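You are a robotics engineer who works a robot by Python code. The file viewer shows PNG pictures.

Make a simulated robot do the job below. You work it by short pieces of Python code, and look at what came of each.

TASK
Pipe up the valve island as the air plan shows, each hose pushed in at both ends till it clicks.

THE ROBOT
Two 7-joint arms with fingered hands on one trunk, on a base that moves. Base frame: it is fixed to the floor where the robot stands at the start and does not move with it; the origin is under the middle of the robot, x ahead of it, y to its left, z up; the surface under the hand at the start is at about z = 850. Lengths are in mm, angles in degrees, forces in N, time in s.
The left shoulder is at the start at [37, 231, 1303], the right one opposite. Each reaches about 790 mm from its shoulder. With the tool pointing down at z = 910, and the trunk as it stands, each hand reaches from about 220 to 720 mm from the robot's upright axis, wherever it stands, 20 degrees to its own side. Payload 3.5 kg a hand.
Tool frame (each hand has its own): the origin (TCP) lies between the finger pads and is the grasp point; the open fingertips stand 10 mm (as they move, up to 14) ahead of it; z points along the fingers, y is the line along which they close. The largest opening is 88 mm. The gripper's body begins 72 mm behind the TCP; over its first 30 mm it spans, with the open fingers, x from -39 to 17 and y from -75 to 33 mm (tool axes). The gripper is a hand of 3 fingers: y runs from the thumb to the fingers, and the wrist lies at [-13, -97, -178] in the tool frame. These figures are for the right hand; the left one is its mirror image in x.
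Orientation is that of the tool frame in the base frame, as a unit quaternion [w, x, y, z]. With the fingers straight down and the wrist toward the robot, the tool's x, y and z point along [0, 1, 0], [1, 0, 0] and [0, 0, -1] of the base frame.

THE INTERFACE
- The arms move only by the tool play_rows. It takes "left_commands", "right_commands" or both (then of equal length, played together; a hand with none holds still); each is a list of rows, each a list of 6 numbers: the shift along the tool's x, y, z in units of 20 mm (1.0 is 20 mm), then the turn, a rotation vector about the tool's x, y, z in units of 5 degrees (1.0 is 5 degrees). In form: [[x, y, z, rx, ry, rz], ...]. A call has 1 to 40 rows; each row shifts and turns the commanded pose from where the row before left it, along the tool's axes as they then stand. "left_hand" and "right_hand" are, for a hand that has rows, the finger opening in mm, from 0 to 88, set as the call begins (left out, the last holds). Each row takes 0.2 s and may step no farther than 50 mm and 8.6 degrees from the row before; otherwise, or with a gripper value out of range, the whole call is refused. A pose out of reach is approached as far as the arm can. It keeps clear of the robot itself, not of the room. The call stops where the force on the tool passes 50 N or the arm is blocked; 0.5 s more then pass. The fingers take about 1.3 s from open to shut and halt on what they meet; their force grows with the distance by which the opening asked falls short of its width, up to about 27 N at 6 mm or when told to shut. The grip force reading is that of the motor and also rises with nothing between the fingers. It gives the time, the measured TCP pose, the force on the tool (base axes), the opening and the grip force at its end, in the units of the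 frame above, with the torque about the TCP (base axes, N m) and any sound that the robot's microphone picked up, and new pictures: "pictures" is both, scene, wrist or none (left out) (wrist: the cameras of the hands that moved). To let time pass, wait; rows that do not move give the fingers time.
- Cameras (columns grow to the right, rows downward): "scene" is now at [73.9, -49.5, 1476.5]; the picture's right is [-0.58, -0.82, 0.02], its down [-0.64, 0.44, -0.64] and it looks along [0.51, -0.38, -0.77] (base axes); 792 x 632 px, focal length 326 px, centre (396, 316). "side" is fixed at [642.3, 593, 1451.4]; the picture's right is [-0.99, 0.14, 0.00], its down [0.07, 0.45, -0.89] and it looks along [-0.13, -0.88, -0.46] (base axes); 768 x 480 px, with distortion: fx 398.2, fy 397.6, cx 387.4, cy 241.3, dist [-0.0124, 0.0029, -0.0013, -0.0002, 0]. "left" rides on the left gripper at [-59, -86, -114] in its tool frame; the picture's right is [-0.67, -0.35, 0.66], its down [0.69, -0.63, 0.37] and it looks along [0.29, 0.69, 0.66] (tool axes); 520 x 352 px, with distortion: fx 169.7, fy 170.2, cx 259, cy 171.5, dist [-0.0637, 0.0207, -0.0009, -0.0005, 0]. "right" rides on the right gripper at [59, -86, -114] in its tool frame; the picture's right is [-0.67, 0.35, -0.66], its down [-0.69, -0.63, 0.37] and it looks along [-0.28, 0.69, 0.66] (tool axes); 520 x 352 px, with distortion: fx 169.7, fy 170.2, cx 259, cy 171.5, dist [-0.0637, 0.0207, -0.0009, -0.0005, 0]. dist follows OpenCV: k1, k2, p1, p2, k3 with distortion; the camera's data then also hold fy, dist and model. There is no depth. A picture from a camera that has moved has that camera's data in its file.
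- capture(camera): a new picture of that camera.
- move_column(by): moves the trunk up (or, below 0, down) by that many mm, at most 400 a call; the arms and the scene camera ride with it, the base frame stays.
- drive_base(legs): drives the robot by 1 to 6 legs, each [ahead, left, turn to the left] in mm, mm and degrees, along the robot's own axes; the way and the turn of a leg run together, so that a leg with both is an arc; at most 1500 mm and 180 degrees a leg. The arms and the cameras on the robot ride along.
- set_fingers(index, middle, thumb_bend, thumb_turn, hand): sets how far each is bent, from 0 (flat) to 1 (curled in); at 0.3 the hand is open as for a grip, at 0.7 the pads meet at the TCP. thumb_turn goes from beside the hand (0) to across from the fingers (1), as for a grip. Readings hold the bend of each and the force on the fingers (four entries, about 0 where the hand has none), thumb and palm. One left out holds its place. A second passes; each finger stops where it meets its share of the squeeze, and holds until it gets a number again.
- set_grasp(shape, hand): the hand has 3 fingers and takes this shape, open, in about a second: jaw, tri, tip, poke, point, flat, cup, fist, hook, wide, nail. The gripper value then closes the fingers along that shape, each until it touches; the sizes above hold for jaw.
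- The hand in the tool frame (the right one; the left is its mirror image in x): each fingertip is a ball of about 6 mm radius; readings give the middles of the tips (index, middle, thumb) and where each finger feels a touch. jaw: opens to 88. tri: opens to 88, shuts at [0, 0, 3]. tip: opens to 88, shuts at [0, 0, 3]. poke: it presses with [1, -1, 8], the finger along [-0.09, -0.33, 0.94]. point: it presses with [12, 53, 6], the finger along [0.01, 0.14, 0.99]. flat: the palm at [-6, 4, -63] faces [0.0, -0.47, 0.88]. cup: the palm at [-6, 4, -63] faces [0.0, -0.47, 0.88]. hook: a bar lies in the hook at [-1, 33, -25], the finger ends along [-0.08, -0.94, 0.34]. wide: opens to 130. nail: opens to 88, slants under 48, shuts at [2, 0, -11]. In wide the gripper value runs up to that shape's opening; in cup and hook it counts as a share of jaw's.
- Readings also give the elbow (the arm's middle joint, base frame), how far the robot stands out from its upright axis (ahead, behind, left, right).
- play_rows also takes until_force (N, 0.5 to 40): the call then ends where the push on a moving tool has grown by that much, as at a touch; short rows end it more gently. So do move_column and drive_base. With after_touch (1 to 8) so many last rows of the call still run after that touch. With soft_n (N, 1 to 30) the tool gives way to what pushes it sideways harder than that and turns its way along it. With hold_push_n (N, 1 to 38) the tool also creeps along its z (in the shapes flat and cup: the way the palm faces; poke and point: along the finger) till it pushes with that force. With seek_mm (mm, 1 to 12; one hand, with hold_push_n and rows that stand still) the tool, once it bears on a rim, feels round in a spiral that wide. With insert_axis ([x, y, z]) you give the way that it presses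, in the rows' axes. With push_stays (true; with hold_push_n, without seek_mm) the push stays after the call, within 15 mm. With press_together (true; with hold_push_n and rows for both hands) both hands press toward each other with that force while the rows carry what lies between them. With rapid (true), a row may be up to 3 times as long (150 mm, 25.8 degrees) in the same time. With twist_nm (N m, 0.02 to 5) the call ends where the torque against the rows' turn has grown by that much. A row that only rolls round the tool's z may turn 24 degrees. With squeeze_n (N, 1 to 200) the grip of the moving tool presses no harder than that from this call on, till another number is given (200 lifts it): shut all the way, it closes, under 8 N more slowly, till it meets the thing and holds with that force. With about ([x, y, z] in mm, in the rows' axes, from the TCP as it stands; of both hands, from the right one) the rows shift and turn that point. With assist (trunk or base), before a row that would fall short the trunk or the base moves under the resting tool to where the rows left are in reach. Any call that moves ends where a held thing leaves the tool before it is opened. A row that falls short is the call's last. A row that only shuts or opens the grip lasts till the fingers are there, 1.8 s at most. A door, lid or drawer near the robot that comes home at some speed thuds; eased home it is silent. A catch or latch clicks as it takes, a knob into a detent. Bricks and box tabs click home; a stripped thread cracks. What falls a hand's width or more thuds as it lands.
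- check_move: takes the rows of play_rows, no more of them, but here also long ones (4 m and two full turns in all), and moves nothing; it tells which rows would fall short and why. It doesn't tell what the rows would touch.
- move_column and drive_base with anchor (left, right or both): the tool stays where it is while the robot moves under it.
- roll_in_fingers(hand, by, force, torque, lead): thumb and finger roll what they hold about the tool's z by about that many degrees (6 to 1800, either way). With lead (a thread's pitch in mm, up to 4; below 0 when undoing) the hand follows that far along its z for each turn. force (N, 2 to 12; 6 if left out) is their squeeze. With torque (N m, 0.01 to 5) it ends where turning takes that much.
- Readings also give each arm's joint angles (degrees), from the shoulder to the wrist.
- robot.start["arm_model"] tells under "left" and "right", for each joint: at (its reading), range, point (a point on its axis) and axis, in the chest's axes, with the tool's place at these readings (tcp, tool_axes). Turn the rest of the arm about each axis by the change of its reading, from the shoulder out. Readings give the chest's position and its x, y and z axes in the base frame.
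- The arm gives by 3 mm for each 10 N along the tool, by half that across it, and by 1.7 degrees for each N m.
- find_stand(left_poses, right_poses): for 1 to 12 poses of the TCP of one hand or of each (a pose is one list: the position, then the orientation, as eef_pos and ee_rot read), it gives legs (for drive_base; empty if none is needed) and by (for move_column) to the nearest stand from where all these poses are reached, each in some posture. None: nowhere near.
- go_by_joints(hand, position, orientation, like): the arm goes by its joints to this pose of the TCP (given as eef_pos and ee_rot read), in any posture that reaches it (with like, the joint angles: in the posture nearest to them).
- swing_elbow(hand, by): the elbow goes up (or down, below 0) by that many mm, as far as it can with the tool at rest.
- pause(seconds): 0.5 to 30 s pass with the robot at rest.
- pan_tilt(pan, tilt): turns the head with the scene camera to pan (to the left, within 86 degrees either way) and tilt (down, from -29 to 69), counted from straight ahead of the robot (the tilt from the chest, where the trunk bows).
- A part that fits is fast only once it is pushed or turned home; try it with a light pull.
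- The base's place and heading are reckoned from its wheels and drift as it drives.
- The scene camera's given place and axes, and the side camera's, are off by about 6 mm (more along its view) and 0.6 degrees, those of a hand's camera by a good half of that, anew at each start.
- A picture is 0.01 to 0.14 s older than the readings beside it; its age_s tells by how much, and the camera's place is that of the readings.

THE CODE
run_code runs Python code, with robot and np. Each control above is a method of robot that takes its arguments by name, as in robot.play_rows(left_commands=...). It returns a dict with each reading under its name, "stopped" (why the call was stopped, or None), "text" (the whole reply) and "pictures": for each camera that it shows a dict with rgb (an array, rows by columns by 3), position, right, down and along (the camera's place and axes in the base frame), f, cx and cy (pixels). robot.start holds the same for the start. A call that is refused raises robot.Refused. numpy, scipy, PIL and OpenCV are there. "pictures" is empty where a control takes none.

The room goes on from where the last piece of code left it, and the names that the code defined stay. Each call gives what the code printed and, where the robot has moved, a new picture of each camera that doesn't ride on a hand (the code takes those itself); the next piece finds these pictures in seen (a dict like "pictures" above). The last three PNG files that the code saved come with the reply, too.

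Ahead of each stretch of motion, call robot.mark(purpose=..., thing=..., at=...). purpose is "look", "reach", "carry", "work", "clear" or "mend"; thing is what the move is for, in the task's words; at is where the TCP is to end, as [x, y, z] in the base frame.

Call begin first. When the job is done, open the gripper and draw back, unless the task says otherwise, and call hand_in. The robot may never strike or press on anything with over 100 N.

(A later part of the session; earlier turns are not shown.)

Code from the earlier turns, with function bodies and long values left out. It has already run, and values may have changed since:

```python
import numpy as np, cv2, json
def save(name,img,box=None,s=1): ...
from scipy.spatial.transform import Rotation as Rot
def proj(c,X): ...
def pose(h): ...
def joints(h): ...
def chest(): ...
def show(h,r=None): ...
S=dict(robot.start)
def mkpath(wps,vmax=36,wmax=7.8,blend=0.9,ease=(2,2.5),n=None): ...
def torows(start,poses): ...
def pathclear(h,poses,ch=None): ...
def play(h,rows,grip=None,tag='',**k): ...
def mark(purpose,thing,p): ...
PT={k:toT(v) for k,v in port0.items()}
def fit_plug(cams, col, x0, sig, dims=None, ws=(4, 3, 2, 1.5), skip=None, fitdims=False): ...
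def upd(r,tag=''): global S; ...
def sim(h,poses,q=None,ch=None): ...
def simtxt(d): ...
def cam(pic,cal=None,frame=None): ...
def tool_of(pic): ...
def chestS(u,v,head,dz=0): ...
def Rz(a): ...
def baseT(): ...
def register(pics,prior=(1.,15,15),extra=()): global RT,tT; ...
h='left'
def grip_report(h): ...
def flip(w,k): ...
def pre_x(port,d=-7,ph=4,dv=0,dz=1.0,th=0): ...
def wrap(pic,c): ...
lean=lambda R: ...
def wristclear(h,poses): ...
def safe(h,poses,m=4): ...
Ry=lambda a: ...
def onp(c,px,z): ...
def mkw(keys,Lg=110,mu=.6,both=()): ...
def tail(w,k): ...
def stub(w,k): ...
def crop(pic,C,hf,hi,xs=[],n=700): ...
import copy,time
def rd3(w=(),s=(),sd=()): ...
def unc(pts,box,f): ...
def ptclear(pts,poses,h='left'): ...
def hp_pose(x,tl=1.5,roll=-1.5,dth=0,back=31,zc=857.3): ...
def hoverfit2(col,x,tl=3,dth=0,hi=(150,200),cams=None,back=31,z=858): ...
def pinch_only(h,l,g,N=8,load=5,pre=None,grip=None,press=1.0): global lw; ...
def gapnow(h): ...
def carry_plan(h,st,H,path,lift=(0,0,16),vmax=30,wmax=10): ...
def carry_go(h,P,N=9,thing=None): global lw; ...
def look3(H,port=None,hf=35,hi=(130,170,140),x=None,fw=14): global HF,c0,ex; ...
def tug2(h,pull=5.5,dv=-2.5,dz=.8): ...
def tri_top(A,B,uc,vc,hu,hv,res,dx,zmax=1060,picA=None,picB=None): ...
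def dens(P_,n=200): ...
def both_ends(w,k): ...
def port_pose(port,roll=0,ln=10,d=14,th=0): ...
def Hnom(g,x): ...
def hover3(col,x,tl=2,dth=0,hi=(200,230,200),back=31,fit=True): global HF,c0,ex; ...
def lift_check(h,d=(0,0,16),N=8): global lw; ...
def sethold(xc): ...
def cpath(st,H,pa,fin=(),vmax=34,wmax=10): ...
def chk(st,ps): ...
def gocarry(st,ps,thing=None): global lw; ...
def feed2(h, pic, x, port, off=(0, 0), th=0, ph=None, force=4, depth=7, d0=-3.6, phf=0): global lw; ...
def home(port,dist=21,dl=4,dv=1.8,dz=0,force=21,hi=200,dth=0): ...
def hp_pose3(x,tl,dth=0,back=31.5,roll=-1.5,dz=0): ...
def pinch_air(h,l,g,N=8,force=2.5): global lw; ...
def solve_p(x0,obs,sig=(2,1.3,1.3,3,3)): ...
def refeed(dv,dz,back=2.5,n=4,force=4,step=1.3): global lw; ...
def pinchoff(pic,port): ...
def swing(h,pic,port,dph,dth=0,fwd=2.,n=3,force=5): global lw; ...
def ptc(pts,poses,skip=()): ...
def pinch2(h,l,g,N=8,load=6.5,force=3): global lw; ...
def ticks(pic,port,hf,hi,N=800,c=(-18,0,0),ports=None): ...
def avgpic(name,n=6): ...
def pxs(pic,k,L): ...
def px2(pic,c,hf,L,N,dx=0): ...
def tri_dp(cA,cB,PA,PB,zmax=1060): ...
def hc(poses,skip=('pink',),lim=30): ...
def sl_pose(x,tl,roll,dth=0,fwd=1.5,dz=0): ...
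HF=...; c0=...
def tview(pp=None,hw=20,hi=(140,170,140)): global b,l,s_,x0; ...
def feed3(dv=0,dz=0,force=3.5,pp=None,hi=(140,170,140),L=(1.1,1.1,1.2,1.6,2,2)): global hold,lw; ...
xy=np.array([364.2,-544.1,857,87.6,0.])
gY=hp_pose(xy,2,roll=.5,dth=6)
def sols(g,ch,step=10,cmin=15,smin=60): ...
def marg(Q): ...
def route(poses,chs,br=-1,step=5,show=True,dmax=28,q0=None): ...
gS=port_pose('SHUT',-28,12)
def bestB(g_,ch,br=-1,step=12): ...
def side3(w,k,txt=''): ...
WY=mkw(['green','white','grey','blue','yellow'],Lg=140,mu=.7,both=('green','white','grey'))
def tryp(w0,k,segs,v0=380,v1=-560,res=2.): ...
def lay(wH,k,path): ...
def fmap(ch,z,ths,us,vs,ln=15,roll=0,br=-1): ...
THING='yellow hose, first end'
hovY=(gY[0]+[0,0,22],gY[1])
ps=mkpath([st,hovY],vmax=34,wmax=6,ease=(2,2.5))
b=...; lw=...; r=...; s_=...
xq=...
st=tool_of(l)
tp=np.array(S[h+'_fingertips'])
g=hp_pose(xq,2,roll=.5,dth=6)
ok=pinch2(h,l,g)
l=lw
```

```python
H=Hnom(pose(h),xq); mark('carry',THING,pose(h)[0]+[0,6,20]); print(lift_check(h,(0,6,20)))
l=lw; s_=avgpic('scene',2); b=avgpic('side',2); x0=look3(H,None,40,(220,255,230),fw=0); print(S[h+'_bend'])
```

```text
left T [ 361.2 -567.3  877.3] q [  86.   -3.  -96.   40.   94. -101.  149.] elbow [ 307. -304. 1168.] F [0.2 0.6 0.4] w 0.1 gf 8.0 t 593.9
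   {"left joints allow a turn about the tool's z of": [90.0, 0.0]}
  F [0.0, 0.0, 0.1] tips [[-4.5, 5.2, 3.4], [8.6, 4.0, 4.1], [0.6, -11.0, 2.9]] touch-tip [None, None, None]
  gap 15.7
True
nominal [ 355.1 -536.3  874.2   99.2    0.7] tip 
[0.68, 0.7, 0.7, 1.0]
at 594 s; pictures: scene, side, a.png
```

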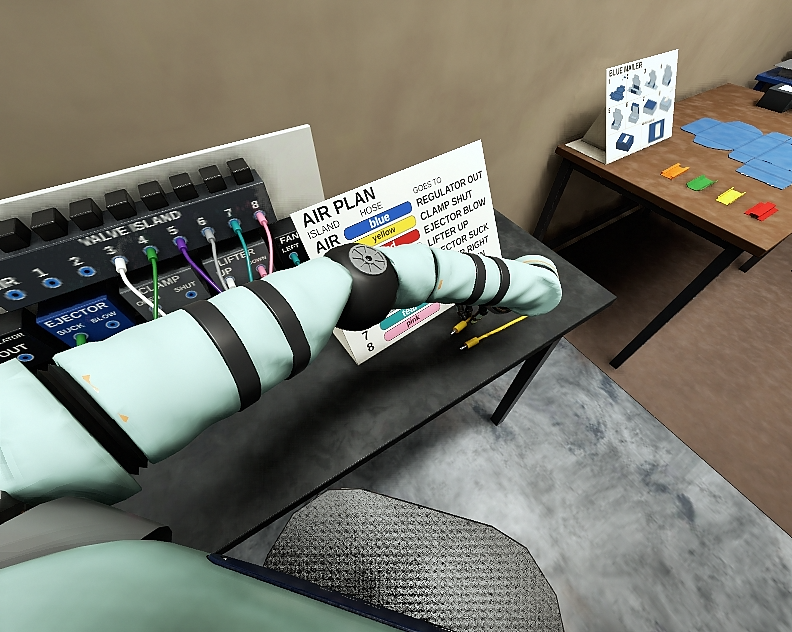

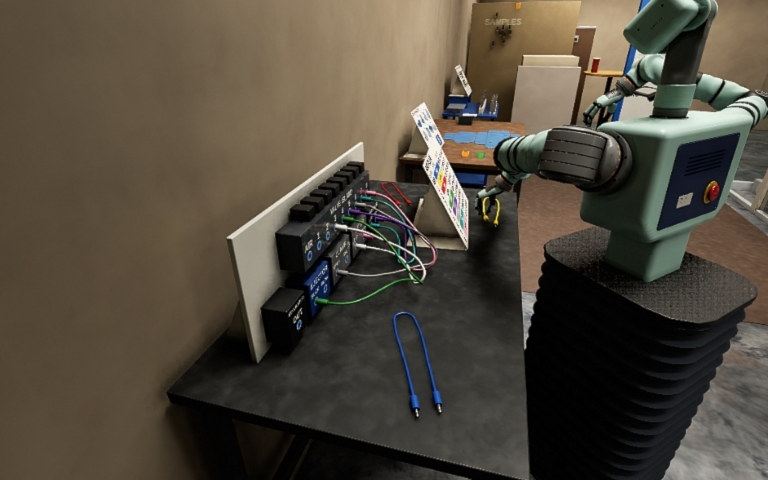

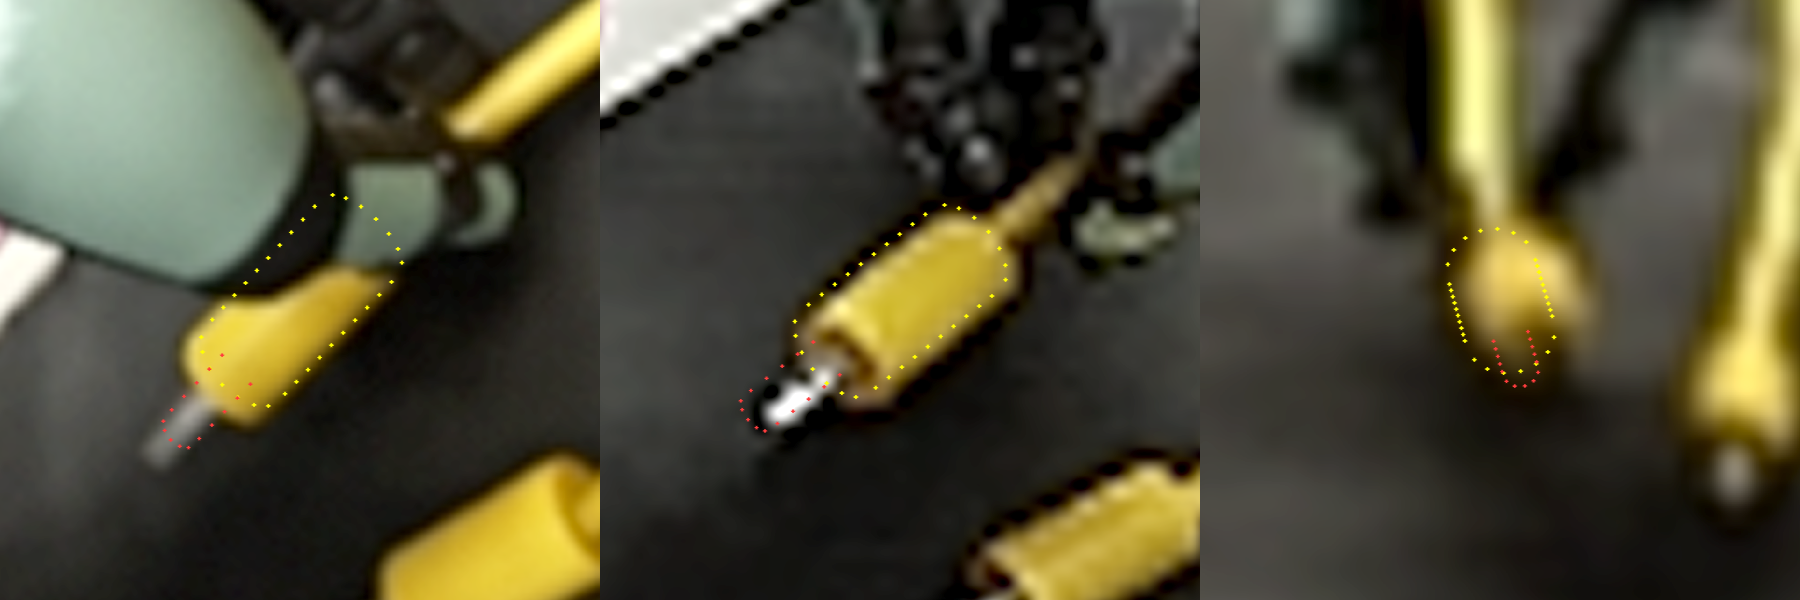

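```python
xc=solve_p(x0,rd3(w=[('pt',158,455,28,1.),('ln',200,405,.5),('ln',300,322,.7)],s=[('pt',985,243,-13,1.),('pt',843,365,13,1.),('pt',772,420,28,1.2)],sd=[('ln',1505,250,1.5),('ln',1545,330,1.5)]),sig=(4,4,4,8,8))
H,st=sethold(xc)
def tool_r(H,x,roll=0):
    R=Rz(x[3])@Ry(-x[4])@Rot.from_euler('x',roll,degrees=True).as_matrix()@H['R']; return np.array(x[:3],float)-R@H['C'],R
print('roll sign check',(tool_r(H,(0,0,0,0,0),-28)[1]@[13,-97,-178]).round(),(gS[1]@[13,-97,-178]).round(),lean(tool_r(H,(0,0,0,0,0),0)[1]))
chN=chest(); print(chN[0].round(),chestS(0,-151,-46.3,-80)[0].round(),(chN[1][:,2]).round(2))
def chmove(ch,dv,du=0): return (ch[0]+[du,dv,0],ch[1])
for vb in (70,100,130):
    dv=vb+151; c2=chmove(chN,dv)
    up=[tool_r(H,w) for w in [(360,-528,950,95,4),(358,-505,1100,78,12),(355,-470,1250,55,18)]]
    p1=mkpath([st]+up,vmax=36,wmax=8); d1=sim(h,p1); q1=np.array(d1['Q'][-1])
    s2=(p1[-1][0]+[0,dv,0],p1[-1][1])
    w_=[tool_r(H,(400,-30,1250,35,18)),tool_r(H,(490,75,1160,14,14)),tool_r(H,(585,108,1055,0,12),-8),tool_r(H,(632,70,980,0,10),-22),tool_r(H,(660,-20,928,0,9),-28),tool_r(H,pre_x('SHUT',d=-12,ph=8,dz=0),-28)]
    p2=mkpath([s2]+w_,vmax=30,wmax=7); fin=[tool_r(H,pre_x('SHUT',d=16,ph=4,dz=0),-28)]
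    print(vb,simtxt(d1)); print('   ',simtxt(sim(h,p2+fin,q=q1,ch=c2))); route([s2]+p2+fin,[c2]*(len(p2)+2),dmax=40)
```

```text
x [ 351.7 -535.6  877.2   99.2    2.7] d [-3.3  0.7  3.  -0.   2. ] res [ 0.  -0.2  1.3 -1.8 -0.7  1.9  0.8 -1.2 -0.1 -0.5  0.6 -0.8] tip [-360.7 -416.9  -24.3]
hold [32.5 -9.   2. ] [ 1.  -0.1 -0. ]
roll sign check [ 24. 167. 113.] [-24. 169. 111.] -0.8343347324179046
[  -5. -149. 1229.] [  -5. -149. 1134.] [ 0.  -0.1  1. ]
70 err 0.000 arm 149(row 3) hand 39 self 144 limit 12 q4min 42 q6min 96 dq 10 end [109, 50, -67, 104, 106, -96, 123]
    err 0.700 arm -5(row 30) hand -34 self 137 limit 0 q4min 53 q6min 54 dq 25 end [39, 57, -40, 54, 158, -58, -72]
margin 5 [97, 43, -51, 104, 105, -114, 128] [12, 58, 34, 120, 145, -128, 43] [47, 15, 62, 54, 77, -116, -49]
100 err 0.000 arm 149(row 3) hand 39 self 144 limit 12 q4min 42 q6min 96 dq 10 end [109, 50, -67, 104, 106, -96, 123]
    err 0.466 arm -5(row 29) hand -34 self 145 limit 0 q4min 49 q6min 52 dq 18 end [44, 54, -43, 50, 157, -57, -72]
margin 5 [102, 47, -58, 104, 106, -106, 126] [12, 66, 25, 119, 138, -111, 34] [52, 13, 67, 50, 68, -113, -53]
130 err 0.000 arm 149(row 3) hand 39 self 144 limit 12 q4min 42 q6min 96 dq 10 end [109, 50, -67, 104, 106, -96, 123]
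    err 0.172 arm -5(row 28) hand -34 self 154 limit 0 q4min 43 q6min 49 dq 14 end [48, 50, -46, 44, 158, -57, -73]
margin 5 [97, 43, -51, 104, 105, -114, 128] [12, 71, 15, 114, 133, -96, 20] [57, 13, 73, 44, 58, -108, -59]
at 594 s; pictures: none, as the robot has not moved
```

```python
def tool_t(H,port,d,roll,tilt,off=(0,0),yaw=0):
    # stem tip at d before the port; hand rolled about the port axis, then tilted back about its closing axis
    R0=Rz(yaw)@Rot.from_euler('x',roll,degrees=True).as_matrix()@H['R']; a0=R0@H['a']; ax=R0[:,1]-a0*(a0@R0[:,1]); ax/=np.linalg.norm(ax)
    R=Rot.from_rotvec(ax*np.radians(tilt)).as_matrix()@R0; return PT[port]+[d,off[0],off[1]]-R@(H['C']+28*H['a']),R
for roll in (-20,-28,-35):
    for d,tilt in ((-3,7),(4,8),(4,10),(20,14)):
        g_=tool_t(H,'SHUT',d,roll,tilt)
        if d==20: p0=tool_t(H,'SHUT',d,roll,0)[0]; g_=(p0,g_[1])
        a_=g_[1]@H['a']; print(roll,d,tilt,g_[0].round(),'wrist',(g_[0]+g_[1]@[13,-97,-178]).round(),pathclear(h,[g_])[0],round(wristclear(h,[g_])),hc([g_]),'axis',np.degrees([np.arctan2(a_[1],a_[0]),np.arcsin(a_[2])]).round(1))
```

```text
-20 -3 7 [644. -98. 900.] wrist [ 646.   52. 1037.] (14, 'island', 0) 13 {'grey': (24, 8), 'white': (2, 2), 'green': (21, 3)} axis [2.4 6.6]
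-20 4 8 [651. -99. 899.] wrist [ 650.   52. 1036.] (10, 'island', 0) 9 {'grey': (26, 7), 'white': (2, 2), 'green': (25, 3)} axis [2.7 7.5]
-20 4 10 [651. -99. 897.] wrist [ 644.   51. 1034.] (16, 'island', 0) 15 {'grey': (24, 7), 'white': (3, 2), 'green': (24, 3)} axis [3.4 9.4]
-20 20 14 [667. -96. 907.] wrist [ 647.   54. 1043.] (13, 'island', 0) 12 {'grey': (29, 8), 'white': (0, 2), 'green': (25, 3)} axis [ 4.8 13.2]
-28 -3 7 [644. -99. 901.] wrist [ 646.   69. 1016.] (14, 'island', 0) 13 {'grey': (18, 7), 'white': (19, 2), 'green': (28, 9)} axis [3.3 6.2]
-28 4 8 [651. -99. 900.] wrist [ 650.   69. 1015.] (10, 'island', 0) 9 {'grey': (17, 7), 'white': (20, 2), 'green': (26, 9)} axis [3.8 7.1]
-28 4 10 [ 651. -100.  898.] wrist [ 644.   68. 1013.] (16, 'island', 0) 15 {'grey': (16, 7), 'white': (20, 2), 'green': (22, 9)} axis [4.7 8.8]
-28 20 14 [667. -95. 908.] wrist [ 647.   72. 1021.] (13, 'island', 0) 12 {'grey': (23, 7), 'white': (18, 2), 'green': (27, 9)} axis [ 6.6 12.4]
-35 -3 7 [644. -99. 902.] wrist [646.  82. 995.] (14, 'island', 0) 13 {'grey': (11, 7), 'green': (13, 9)} axis [4.  5.7]
-35 4 8 [651. -99. 901.] wrist [650.  81. 994.] (10, 'island', 0) 9 {'grey': (10, 7), 'green': (10, 9)} axis [4.6 6.6]
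-35 4 10 [ 651. -101.  900.] wrist [644.  80. 992.] (16, 'island', 0) 15 {'grey': (9, 7), 'green': (7, 9)} axis [5.7 8.2]
-35 20 14 [667. -95. 908.] wrist [ 647.   85. 1000.] (13, 'island', 0) 12 {'grey': (15, 7), 'green': (11, 9)} axis [ 8.1 11.5]
at 594 s; pictures: none, as the robot has not moved
```

```python
def chrot(ch,du,dv,dh):
    b0=np.array(baseT()[:2]+(0,)); Q=Rz(dh); f=lambda P:(b0+[du,dv,0]+Q@(P[0]-b0),Q@P[1]); return f(ch),f
def sh(P,d): return (P[0]+np.array(d,float),P[1])
gpre=tool_t(H,'SHUT',-12,-28,7); gfin=[tool_t(H,'SHUT',4,-28,8),(tool_t(H,'SHUT',20,-28,0)[0],tool_t(H,'SHUT',20,-28,13)[1])]
def down_path():
    return [tool_r(H,(405,-30,1250,35,18)),tool_r(H,(495,75,1160,16,14)),tool_r(H,(585,112,1060,4,12),-8),tool_r(H,(635,72,985,3,9),-22),sh(tool_t(H,'SHUT',-20,-28,8),(0,72,26)),sh(tool_t(H,'SHUT',-15,-28,7),(0,25,10)),gpre]
up=[tool_r(H,w) for w in [(360,-528,950,95,4),(358,-505,1100,78,12),(355,-470,1250,55,18)]]
p1=mkpath([st]+up,vmax=36,wmax=8); d1=sim(h,p1); q1=np.array(d1['Q'][-1])
for du,vb,dh in [(0,70,0),(0,130,0),(0,180,0),(0,130,-10),(0,130,10),(0,70,10),(0,180,-10),(-30,130,0)]:
    c2,f=chrot(chN,du,vb+151,dh); s2=f(p1[-1])
    p2=mkpath([s2]+down_path(),vmax=30,wmax=7); d2=sim(h,p2+gfin,q=q1,ch=c2)
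    print(du,vb,dh,s2[0].round(),len(p2),simtxt(d2),'q5max',np.array(d2['Q'])[:,4].max().round())
print(hc(p2))
```

```text
0 70 0 [ 342. -278. 1263.] 30 err 0.704 arm 33(row 31) hand 10 self 141 limit 0 q4min 70 q6min 29 dq 26 end [34, 64, -45, 72, 153, -30, -88] q5max 164.0
0 130 0 [ 342. -218. 1263.] 28 err 0.190 arm 32(row 29) hand 10 self 158 limit 0 q4min 62 q6min 28 dq 14 end [43, 57, -49, 65, 147, -28, -83] q5max 164.0
0 180 0 [ 342. -168. 1263.] 26 err 0.000 arm 34(row 27) hand 10 self 179 limit 15 q4min 53 q6min 33 dq 12 end [45, 46, -39, 55, 128, -34, -72] q5max 148.0
0 130 -10 [ 277. -272. 1263.] 30 err 1.118 arm 29(row 31) hand 4 self 148 limit 0 q4min 74 q6min 22 dq 36 end [27, 70, -41, 75, 158, -22, -92] q5max 164.0
0 130 10 [ 397. -153. 1263.] 26 err 0.000 arm 40(row 27) hand 10 self 166 limit 24 q4min 44 q6min 49 dq 10 end [48, 32, -26, 47, 117, -49, -71] q5max 138.0
0 70 10 [ 397. -213. 1263.] 28 err 0.000 arm 38(row 29) hand 10 self 153 limit 8 q4min 56 q6min 42 dq 12 end [44, 46, -40, 58, 134, -42, -76] q5max 156.0
0 180 -10 [ 277. -222. 1263.] 29 err 0.728 arm 28(row 30) hand 10 self 165 limit 0 q4min 67 q6min 20 dq 31 end [36, 65, -48, 69, 153, -21, -87] q5max 164.0
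-30 130 0 [ 312. -218. 1263.] 28 err 0.113 arm 36(row 29) hand 10 self 183 limit 0 q4min 50 q6min 37 dq 13 end [45, 52, -45, 52, 148, -38, -84] q5max 164.0
{'grey': (5, 13), 'white': (12, 5), 'green': (15, 5)}
at 594 s; pictures: none, as the robot has not moved
```

```python
cs=cam(s_); cb=cam(b)
PS=[(262,552),(272,530),(290,510),(310,496),(335,489),(380,491),(420,498),(470,512),(505,528),(535,552),(552,580),(560,625)]
PBs=[(547,252),(553,241),(575,232),(600,226),(560,270),(600,292),(650,315),(690,323),(725,316),(750,298),(757,283),(745,268)]
for z in (960,985,1010):
    A=np.array([np.ravel(onp(cs,p,z)) for p in PS]); B=np.array([np.ravel(onp(cb,p,z)) for p in PBs]); b0=np.array(baseT()[:2]); Q=Rz(46.3)[:2,:2]
    print(z,'scene',((A[:,:2]-b0)@Q.T).round().astype(int).tolist()); print('   side',((B[:,:2]-b0)@Q.T).round().astype(int).tolist())
    for hd in (-46.3,-36,-60,-75): print('    umax at',hd,((np.vstack([A,B])[:,:2]-b0)@Rz(hd+46.3)[:2,:2].T)[:,0].max().round())
```

```text
960 scene [[86, 170], [108, 169], [132, 157], [152, 139], [167, 112], [179, 56], [184, 6], [184, -56], [178, -97], [164, -132], [143, -149], [107, -156]]
   side [[138, 130], [173, 68], [182, -30], [174, -126], [62, 173], [-43, 171], [-142, 155], [-194, 112], [-216, 28], [-210, -86], [-190, -168], [-145, -220]]
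    umax at -46.3 206.0
    umax at -36 205.0
    umax at -60 202.0
    umax at -75 191.0
985 scene [[87, 161], [108, 160], [131, 149], [150, 133], [164, 107], [175, 54], [180, 7], [180, -52], [175, -91], [161, -124], [141, -140], [108, -147]]
   side [[108, 170], [142, 111], [150, 18], [142, -73], [36, 210], [-63, 208], [-157, 193], [-207, 152], [-227, 73], [-222, -36], [-203, -113], [-160, -163]]
    umax at -46.3 199.0
    umax at -36 199.0
    umax at -60 201.0
    umax at -75 212.0
1010 scene [[89, 153], [108, 152], [130, 141], [148, 126], [161, 101], [172, 52], [176, 7], [177, -48], [171, -85], [158, -116], [139, -131], [108, -137]]
   side [[79, 210], [110, 154], [118, 66], [111, -21], [10, 248], [-84, 246], [-173, 231], [-220, 193], [-239, 118], [-234, 15], [-216, -58], [-176, -105]]
    umax at -46.3 206.0
    umax at -36 193.0
    umax at -60 221.0
    umax at -75 242.0
at 594 s; pictures: none, as the robot has not moved
```

```python
up=[tool_r(H,w) for w in [(355,-528,950,95,4),(348,-503,1100,78,12),(338,-465,1260,52,18)]]
p1=mkpath([st]+up,vmax=38,wmax=8,ease=(2.5,3)); d1=sim(h,p1); q1=np.array(d1['Q'][-1]); print(simtxt(d1),chk(st,p1))
c2,f=chrot(chN,-4,281,10); s2=f(p1[-1]); p2=mkpath([s2]+down_path(),vmax=30,wmax=7); print(s2[0].round(),simtxt(sim(h,p2+gfin,q=q1,ch=c2)))
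if safe(h,p1):
    gocarry(st,p1,'yellow hose to CLAMP SHUT')
    l=lw; s_=avgpic('scene',1); b=avgpic('side',1); x0=look3(H,None,40,(220,255,230),fw=0)
```

```text
err 0.000 arm 149(row 3) hand 39 self 143 limit 11 q4min 42 q6min 97 dq 12 end [109, 50, -65, 106, 108, -97, 123] every row is in reach
left fingertips at the last pose, as now bent (base frame): [[93.0, -590.0, 1270.0], [104.0, -584.0, 1266.0], [92.0, -573.0, 1269.0]]
[ 374. -150. 1273.] err 0.000 arm 41(row 27) hand 10 self 167 limit 24 q4min 42 q6min 51 dq 11 end [49, 31, -23, 45, 115, -51, -72]
  clear (40, 'plan', 6) wrist 443.5 
left T [ 321.7 -494.6 1272.3] q [110.  49. -65. 106. 108. -97. 123.] elbow [ 454. -142. 1375.] F [-0.3  0.1  0.3] w 0.1 gf 7.5 t 597.3
   {"left joints allow a turn about the tool's z of": [140.0, -70.0]}
  F [0.0, 0.1, 0.0] tips [[-4.5, 5.2, 3.4], [8.7, 3.2, 3.8], [0.6, -11.0, 2.9]] touch-tip [None, None, None]
  gap 15.3 None
nominal [ 336.  -466.7 1260.4   52.2  -17.8] tip
at 598 s; pictures: scene, side, a.png
```

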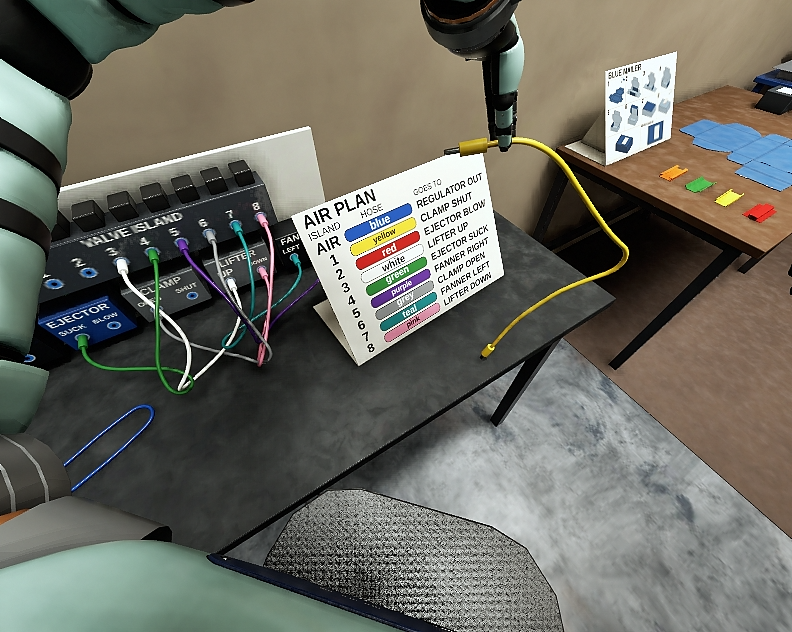

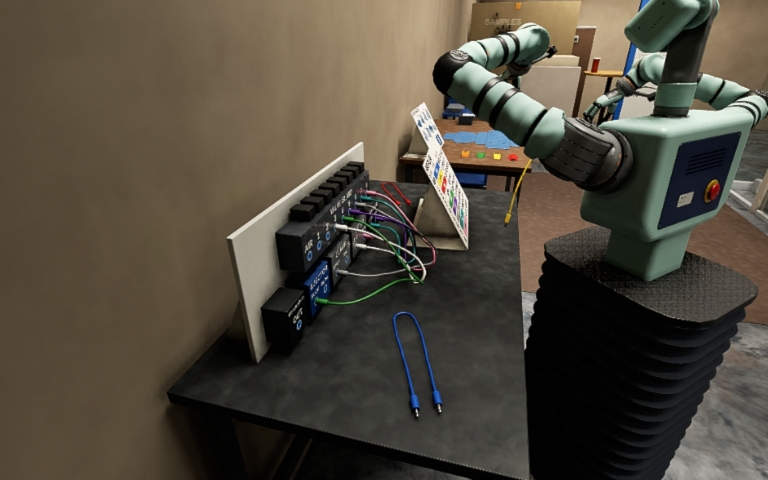

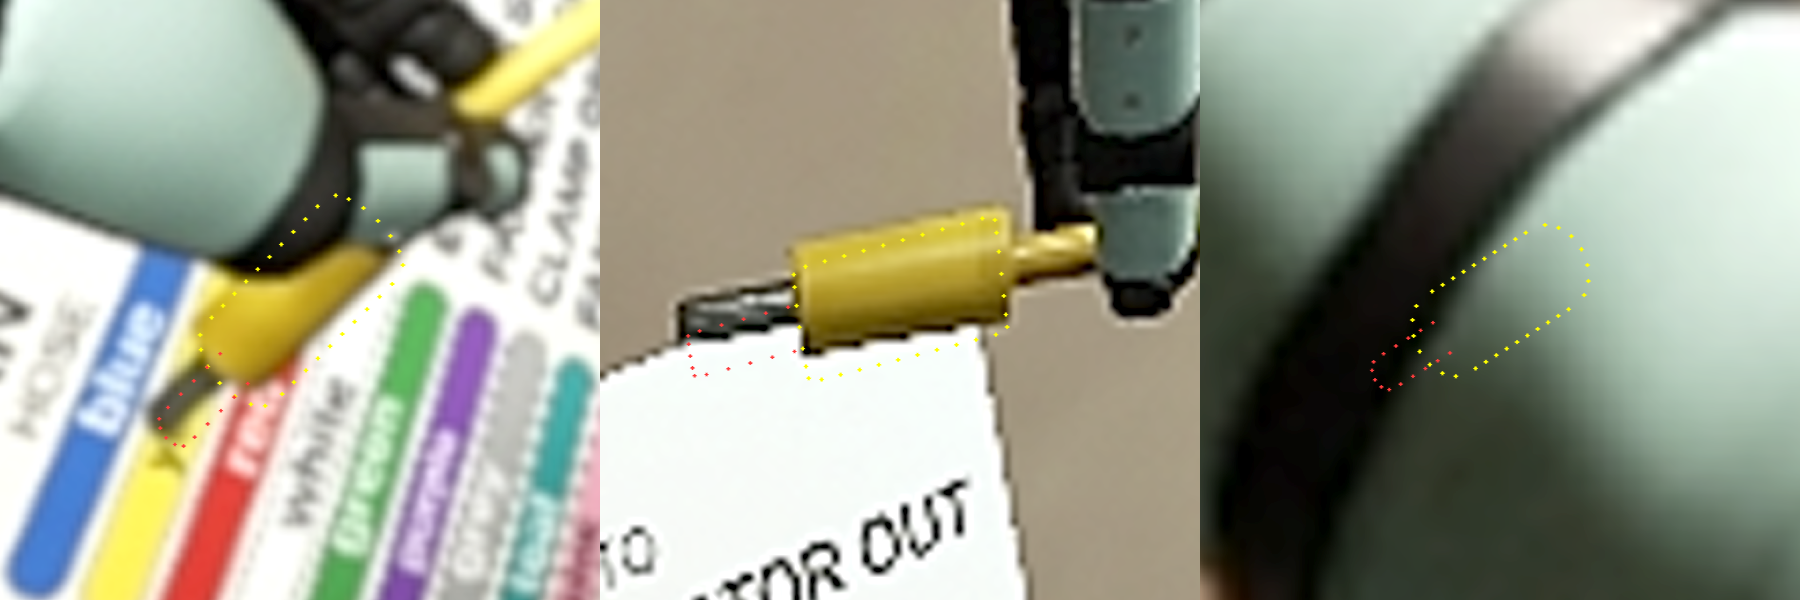

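```python
def tool_r(H,x,roll=0):
    R=Rz(x[3])@Ry(x[4])@Rot.from_euler('x',roll,degrees=True).as_matrix()@H['R']; return np.array(x[:3],float)-R@H['C'],R
chN=chest(); st=pose(h); q1=joints(h)
def down_path():
    return [tool_r(H,(410,-25,1250,38,-2)),tool_r(H,(500,75,1160,16,6)),tool_r(H,(585,112,1060,4,9),-8),tool_r(H,(635,72,985,3,8),-22),sh(tool_t(H,'SHUT',-20,-28,8),(0,72,28)),sh(tool_t(H,'SHUT',-15,-28,7),(0,25,12)),gpre]
for du,dv,dh in [(-4,281,10),(-4,260,10),(-4,290,5)]:
    c2,f=chrot(chN,du,dv,dh); s2=f(st); p2=mkpath([s2]+down_path(),vmax=30,wmax=7); d2=sim(h,p2+gfin,q=q1,ch=c2); print(s2[0].round(),simtxt(d2),hc(p2))
YH=tri_dp(cam(s_),cam(b),[(487,351),(520,317),(560,292)],[(506,222),(510,208),(518,188),(528,163)],zmax=1200); print(YH.round())
```

```text
[ 372. -152. 1272.] err 0.000 arm 40(row 27) hand 10 self 154 limit 18 q4min 41 q6min 45 dq 12 end [51, 33, -31, 44, 123, -47, -75] {'grey': (6, 13), 'white': (11, 5), 'green': (13, 5)}
[ 372. -173. 1272.] err 0.000 arm 39(row 27) hand 10 self 145 limit 16 q4min 46 q6min 42 dq 12 end [49, 38, -35, 49, 128, -46, -75] {'grey': (6, 13), 'white': (11, 5), 'green': (13, 5)}
[ 346. -175. 1272.] err 0.000 arm 36(row 27) hand 10 self 147 limit 15 q4min 50 q6min 32 dq 14 end [47, 43, -40, 53, 132, -39, -76] {'grey': (7, 13), 'white': (11, 5), 'green': (13, 5)}
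[[ 276. -539.  886.]
 [ 254. -556. 1005.]
 [ 236. -600. 1056.]]
at 598 s; pictures: none, as the robot has not moved
```

```python
def arc_leg(du,dv,dh):
    h0=baseT()[2]; d=Rz(h0+dh/2).T@[du,dv,0]; k=1 if abs(dh)<1e-3 else np.radians(dh/2)/np.sin(np.radians(dh/2)); return [float(d[0]*k),float(d[1]*k),float(dh)]
lg=arc_leg(-4,276,10); print(lg); mark('carry','yellow hose to CLAMP SHUT',[372,-156,1272])
r=upd(robot.drive_base(legs=[lg])); show(h,r); print(r['stopped'],baseT()); grip_report(h)
s_=avgpic('scene',2); print(list(s_['obs'].keys()))
```

```text
[-185.40516974910634, 204.96494754825818, 10.0]
left T [ 371.2 -158.1 1273.1] q [109.  49. -65. 106. 108. -97. 123.] elbow [ 444.  213. 1375.] F [-0.5 -0.9 -0.7] w 0.1 gf 8.1 t 610.5
None (np.float64(-6.803161501627784), np.float64(119.98700091347379), np.float64(-36.301236821599005))
  F [0.1, 0.0, 0.0] tips [[-4.5, 5.2, 3.4], [8.7, 3.2, 3.8], [0.6, -11.0, 2.9]] touch-tip [None, None, None]
['AIR', '1', '2', 'OUT', 'BLOW']
at 611 s; pictures: scene, side
```

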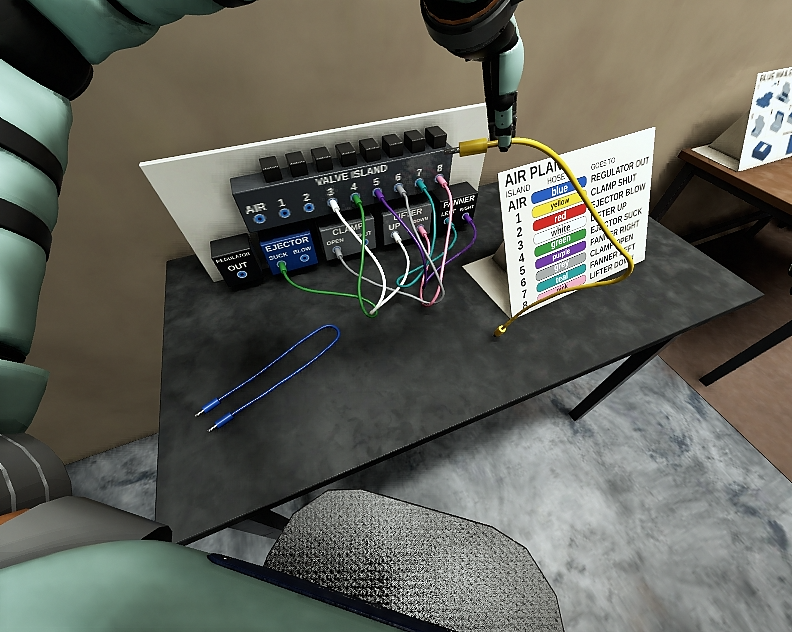

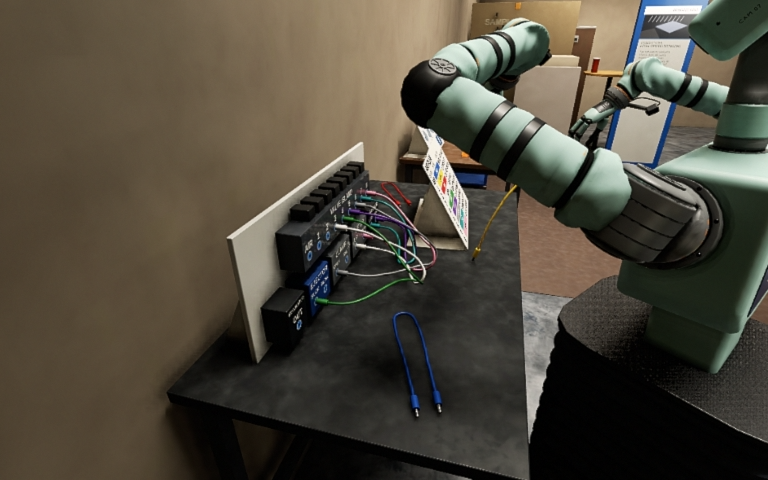

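```python
s_=wrap(dict(robot.capture(camera='scene')['pictures']['scene']),'scene')
register([s_]); print(baseT())
def ovl(pic,x0,y0,x1,y1,k=5,pts=None,hi=255):
    c=cam(pic); im=cv2.resize(np.clip(c['rgb'][y0:y1,x0:x1].astype(float)*255/hi,0,255).astype(np.uint8),None,fx=k,fy=k,interpolation=cv2.INTER_CUBIC)
    for P in (pts if pts is not None else [PT[p]+[d,0,0] for p in PT for d in (0,-27.5)]):
        q=(proj(c,np.array(P,float))[0]-[x0,y0]+.5)*k; cv2.circle(im,tuple(int(round(a)) for a in q),2,(255,255,0),-1)
    return im
save('a.png',ovl(s_,215,160,525,330,6,[PT[p]+[d,0,0] for p in PT for d in (0,-27.5)]+[[395,-318,851],[547,-306,1115]],200))
```

```text
Traceback (most recent call last):
  File "code550", line 3, in <module>
    register([s_]); print(baseT())
    ~~~~~~~~^^^^^^
  File "code74", line 15, in register
    s=least_squares(res,np.r_[0,0,0,np.concatenate([m for m,_ in pri])],loss='soft_l1',f_scale=2.); x=s.x
  File "code74", line 10, in res
    e=x[3+6*j:9+6*j]; c=cam(p,CAL[p['cam']]+e,fr(x)); ks=list(p['obs'])
                                                              ~^^^^^^^
KeyError: 'obs'
at 611 s; pictures: none, as the robot has not moved
```

```python
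s_=avgpic('scene',3); print(s_['obs'])
register([s_]); print(baseT())
def ovl(pic,x0,y0,x1,y1,k=5,pts=None,hi=255):
    c=cam(pic); im=cv2.resize(np.clip(c['rgb'][y0:y1,x0:x1].astype(float)*255/hi,0,255).astype(np.uint8),None,fx=k,fy=k,interpolation=cv2.INTER_CUBIC)
    for P in (pts if pts is not None else [PT[p]+[d,0,0] for p in PT for d in (0,-27.5)]):
        q=(proj(c,np.array(P,float))[0]-[x0,y0]+.5)*k; cv2.circle(im,tuple(int(round(a)) for a in q),2,(255,255,0),-1)
    return im
save('a.png',ovl(s_,215,160,525,330,6,[PT[p]+[d,0,0] for p in PT for d in (0,-27.5)]+[[395,-318,851],[547,-306,1115]],200))
```

```text
{'AIR': array([259.5, 218.3]), '1': array([284.5, 212.7]), '2': array([308.8, 207.1]), 'OUT': array([241.8, 273.9]), 'BLOW': array([304.3, 257.6])}
frame change yaw,du,dv [0.  0.7 0.4] sd [0.2 1.6 2.9] e [-0.   0.1  0.1 -0.   0.  -0. ]
(np.float64(-6.15535277612409), np.float64(120.40285985570314), np.float64(-36.30793927591968))
at 611 s; pictures: a.png
```

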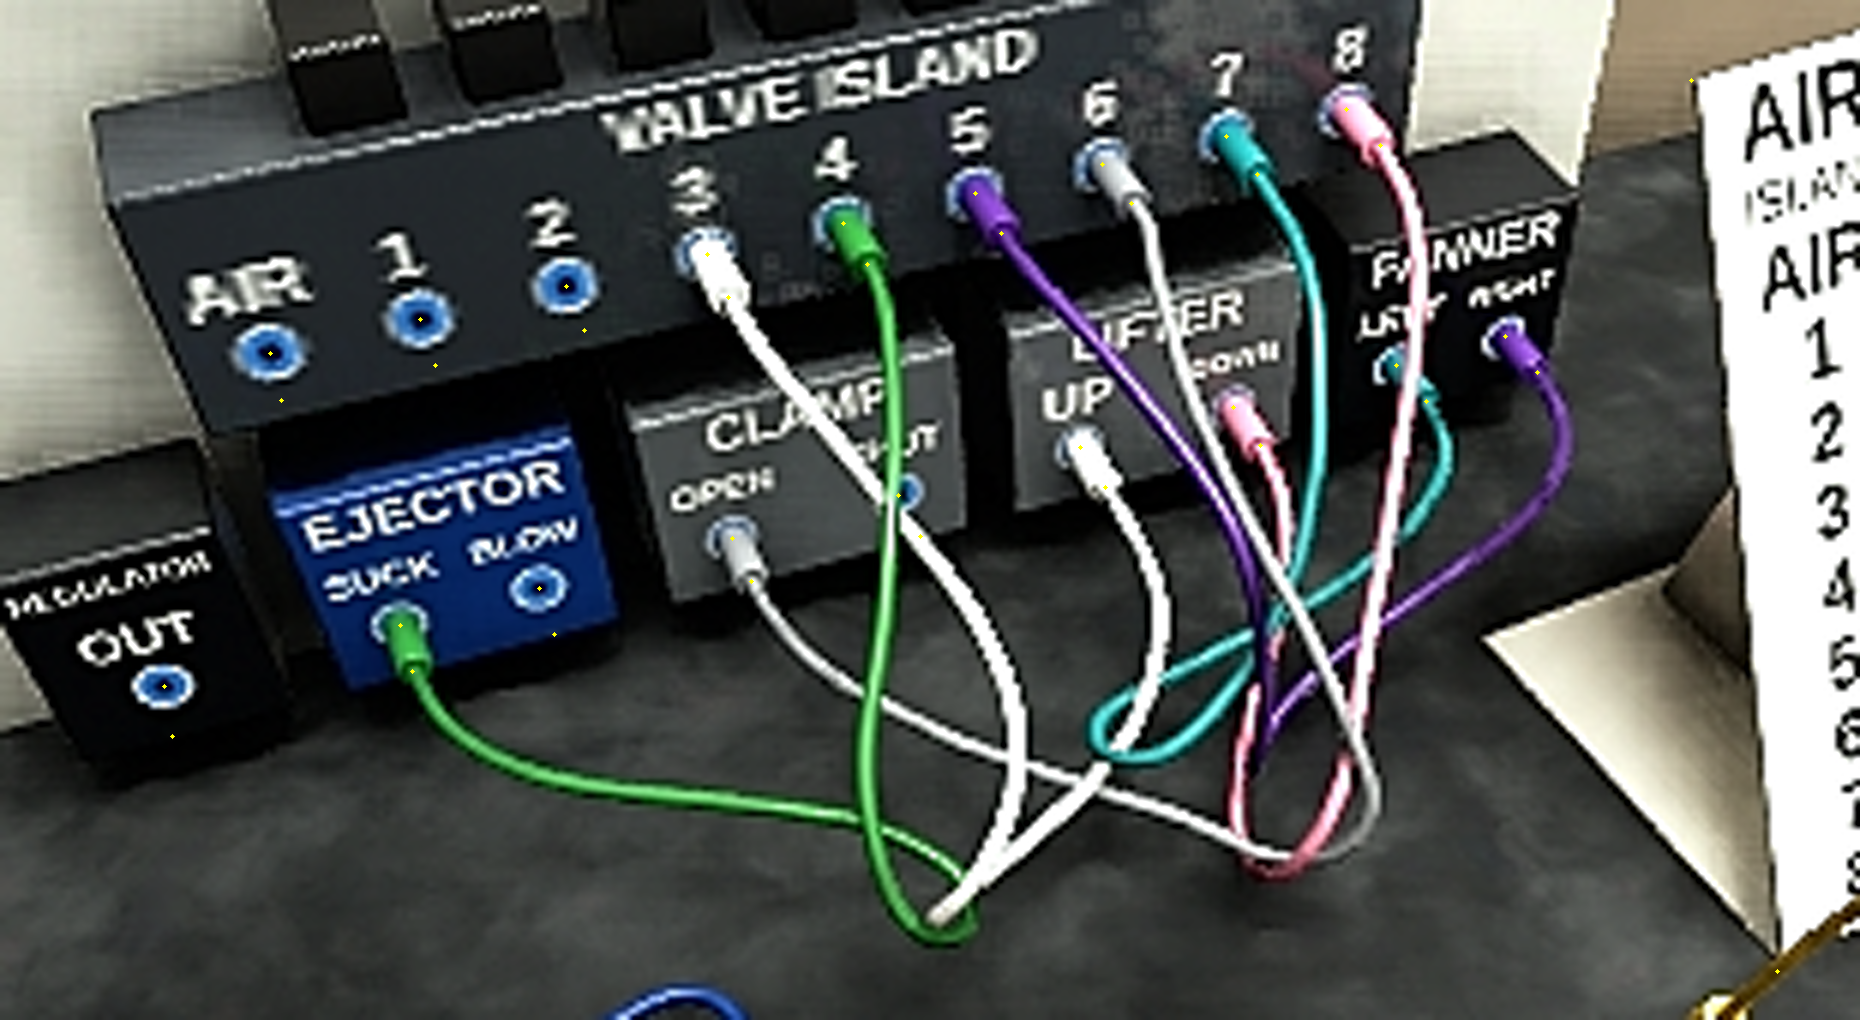

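```python
b=avgpic('side',2)
print(tri_dp(cam(s_),cam(b),[(501,331),(530,308),(570,289)],[(473,260),(477,250),(490,222),(515,186)],zmax=1200).round())
bs=[np.array(fit_plug([cam(s_)],'blue',x_,(6,6,.05,8,.1))[:5]) for x_ in ([435,293,857,110,0],[398,272,857,109,0])]; print(np.round(bs,1))
p,R=pose(h); C=p+R@H['C']; a_=R@H['a']; th_=np.degrees(np.arctan2(a_[1],a_[0])); print(C.round(),th_)
w=mkw(['yellow'],Lg=140,mu=.7); flip(w,'yellow'); w1,um=lay(w,'yellow',[(364,-540,880,90,0),(348,-503,1100,78,-10),(336,-467,1260,52,-15),(C[0],C[1],C[2],th_,-15)]); print(w1.rods['yellow'].X[::3].round())
cands={'g':[(410,-25,1250,38,-2),(500,75,1160,16,6)],'h':[(395,-30,1200,40,-4),(470,70,1120,20,6)],'i':[(385,0,1235,45,-4),(470,110,1150,22,6)]}
ims=[]
for nm,pth in cands.items():
    wf=copy.deepcopy(WY); wf.rods['yellow']=copy.deepcopy(w1.rods['yellow'])
    w2,im=tryp(wf,'yellow',[[pth[0]],[pth[1]],[(585,112,1060,4,9),(635,72,985,3,8)],[(660,-20,928,0,5),(693,-91,903,0,0)]]); ims.append(im)
save('a.png',np.vstack(ims))
```

```text
[[ 363. -262.  887.]
 [ 335. -273.  986.]
 [ 296. -283. 1069.]]
[[437.2 298.4 857.  112.3  -0. ]
 [399.7 278.2 857.  109.7  -0. ]]
[ 381. -128. 1261.] 61.940770566873574
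[[ 233. -303.  858.]
 [ 271. -279.  907.]
 [ 308. -259.  949.]
 [ 351. -240.  986.]
 [ 403. -225. 1013.]
 [ 427. -216. 1059.]
 [ 391. -214. 1107.]
 [ 368. -203. 1161.]
 [ 362. -180. 1216.]
 [ 376. -139. 1257.]]
free end [ 373. -137.  858.] -125 umin 270
free end [ 366. -152.  858.] -124 umin 249
free end [ 358. -125.  858.] -130 umin 266
at 611 s; pictures: a.png
```

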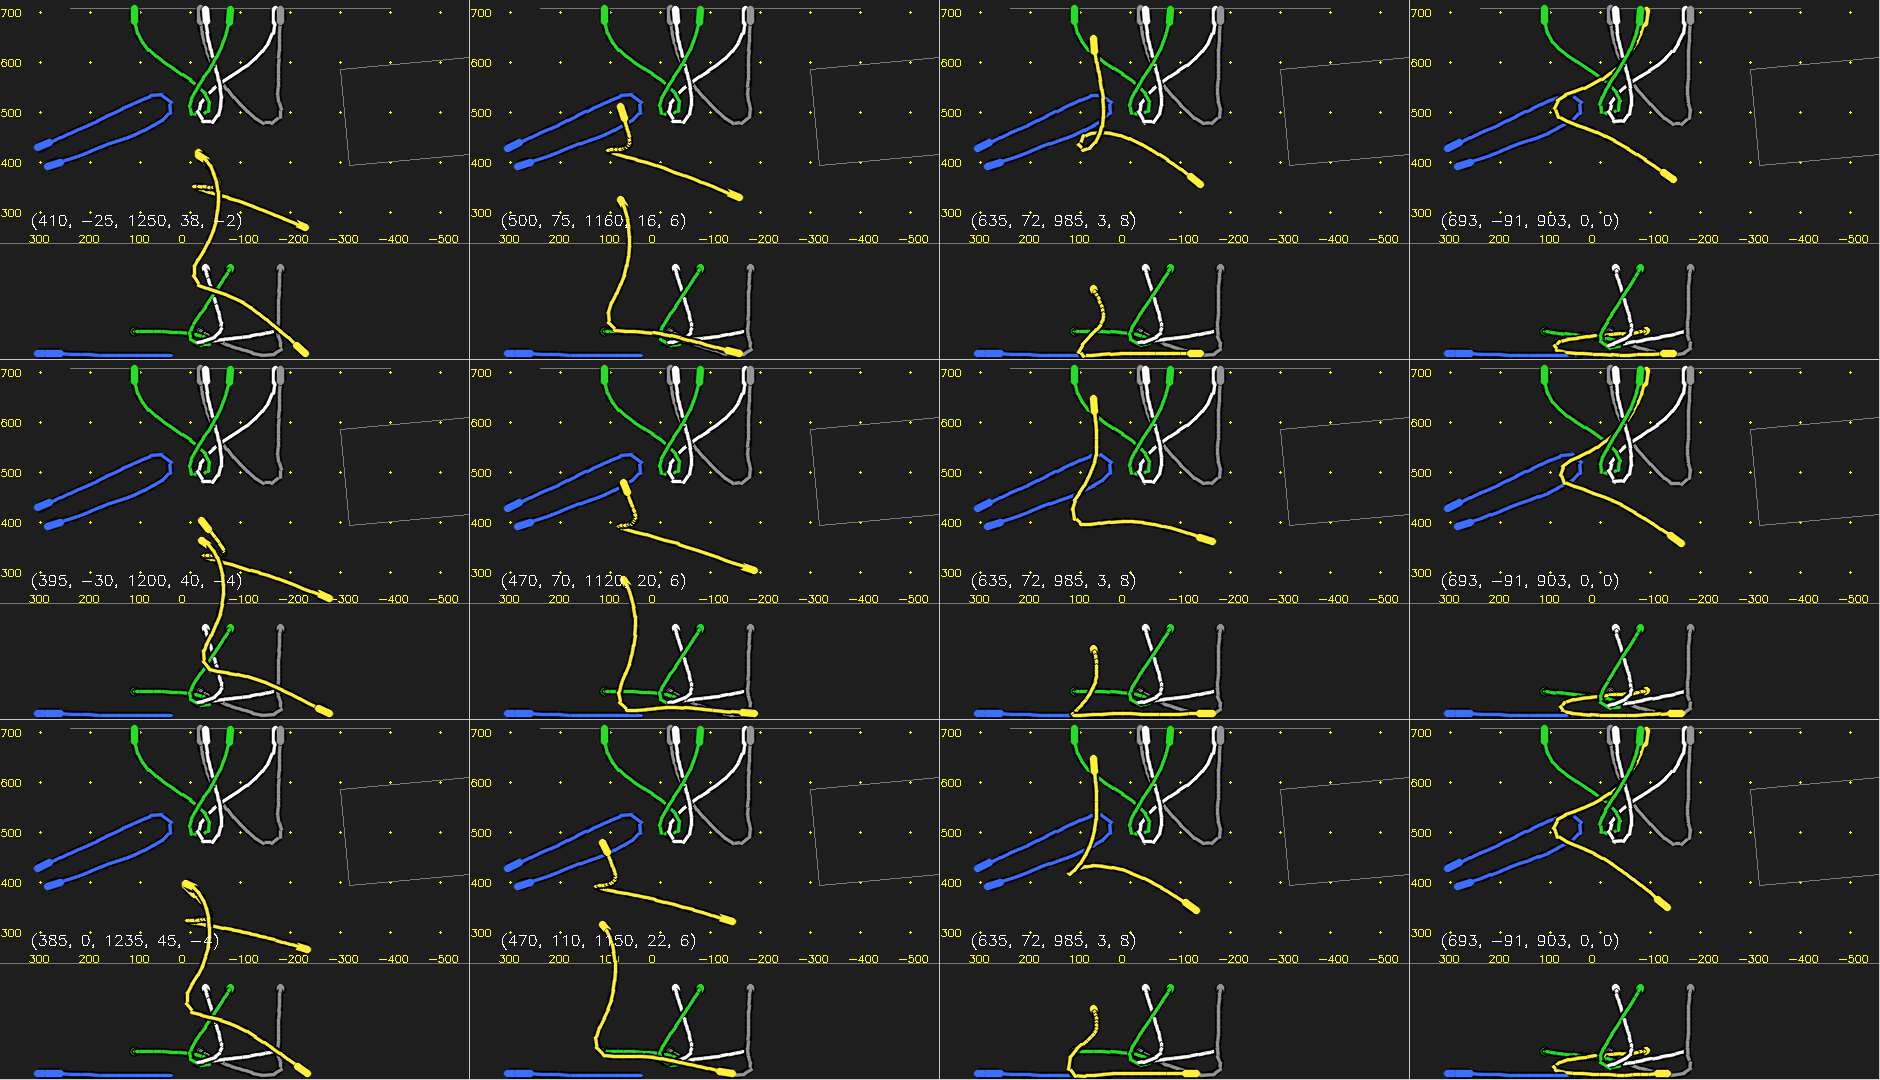

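```python
def Rp(x): return Rz(x[3])@Ry(x[4])@Rot.from_euler('x',x[5] if len(x)>5 else 0,degrees=True).as_matrix()
def pinR(w,k,x):
    e=w.sl[k].stop-1; R=Rp(x); a=R[:,0]; C=np.array(x[:3],float); r=w.rods[k]; L=np.linalg.norm(r.X[-3]-r.X[-4])
    return [(e-3,C-(13+L)*a),(e-2,C-13*a),(e-1,C+13*a),(e,C+13*a+10*R[:,2])]
def carry3(w,k,path,step=9,dth=5,track=None):
    w=copy.deepcopy(w); cur=np.array(w.cur,float)
    for p in path:
        p=np.r_[p,np.zeros(6-len(p))]; n=max(1,int(np.ceil(max(np.linalg.norm((p-cur)[:3])/step,np.abs(p-cur)[3:].max()/dth))))
        for j in range(n):
            w.pins[k]=pinR(w,k,cur+(p-cur)*(j+1)/n); w.step()
            if track is not None: track.append(w.rods[k].X[:,0].min())
        cur=p
    for j in range(5): w.step()
    w.cur=cur; return w
def grab(w,k,fl=False):
    w=copy.deepcopy(w)
    if fl: flip(w,k)
    x_=tail(w,k); w=stub(w,k); w.cur=np.r_[x_[:4],0,0]
    if w.pins is None: w.pins={}
    return w
outs={}
for Lg in (140,170):
    w=grab(mkw(['yellow'],Lg=Lg,mu=.7),'yellow',True)
    w=carry3(w,'yellow',[(355,-536,877,99,2),(355,-528,950,95,-4),(348,-503,1100,78,-12),(336,-467,1260,52,-15)]); X=w.rods['yellow'].X; print(Lg,X[0].round(),X[13].round())
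    w=carry3(w,'yellow',[(C[0],C[1],C[2],th_,-15)]); X=w.rods['yellow'].X; print(X[::3].round().tolist()); outs[Lg]=w
im=cam(s_)['rgb'].copy()
for Lg,col in ((140,(255,0,0)),(170,(0,255,255))):
    for q in proj(cam(s_),outs[Lg].rods['yellow'].X): cv2.circle(im,tuple(int(a) for a in q),2,col,-1)
save('a.png',im)
```

```text
140 [ 271. -465.  878.] [ 234. -629. 1079.]
[[314.0, -138.0, 879.0], [312.0, -170.0, 937.0], [311.0, -202.0, 987.0], [308.0, -241.0, 1033.0], [307.0, -289.0, 1069.0], [322.0, -307.0, 1116.0], [328.0, -264.0, 1157.0], [333.0, -226.0, 1203.0], [348.0, -188.0, 1247.0], [375.0, -139.0, 1264.0]]
170 [ 299. -457.  969.] [ 186. -638. 1125.]
[[343.0, -125.0, 970.0], [324.0, -168.0, 1016.0], [306.0, -209.0, 1056.0], [286.0, -254.0, 1090.0], [266.0, -304.0, 1117.0], [279.0, -328.0, 1160.0], [303.0, -282.0, 1191.0], [322.0, -235.0, 1223.0], [345.0, -189.0, 1253.0], [376.0, -139.0, 1263.0]]
at 611 s; pictures: a.png
```

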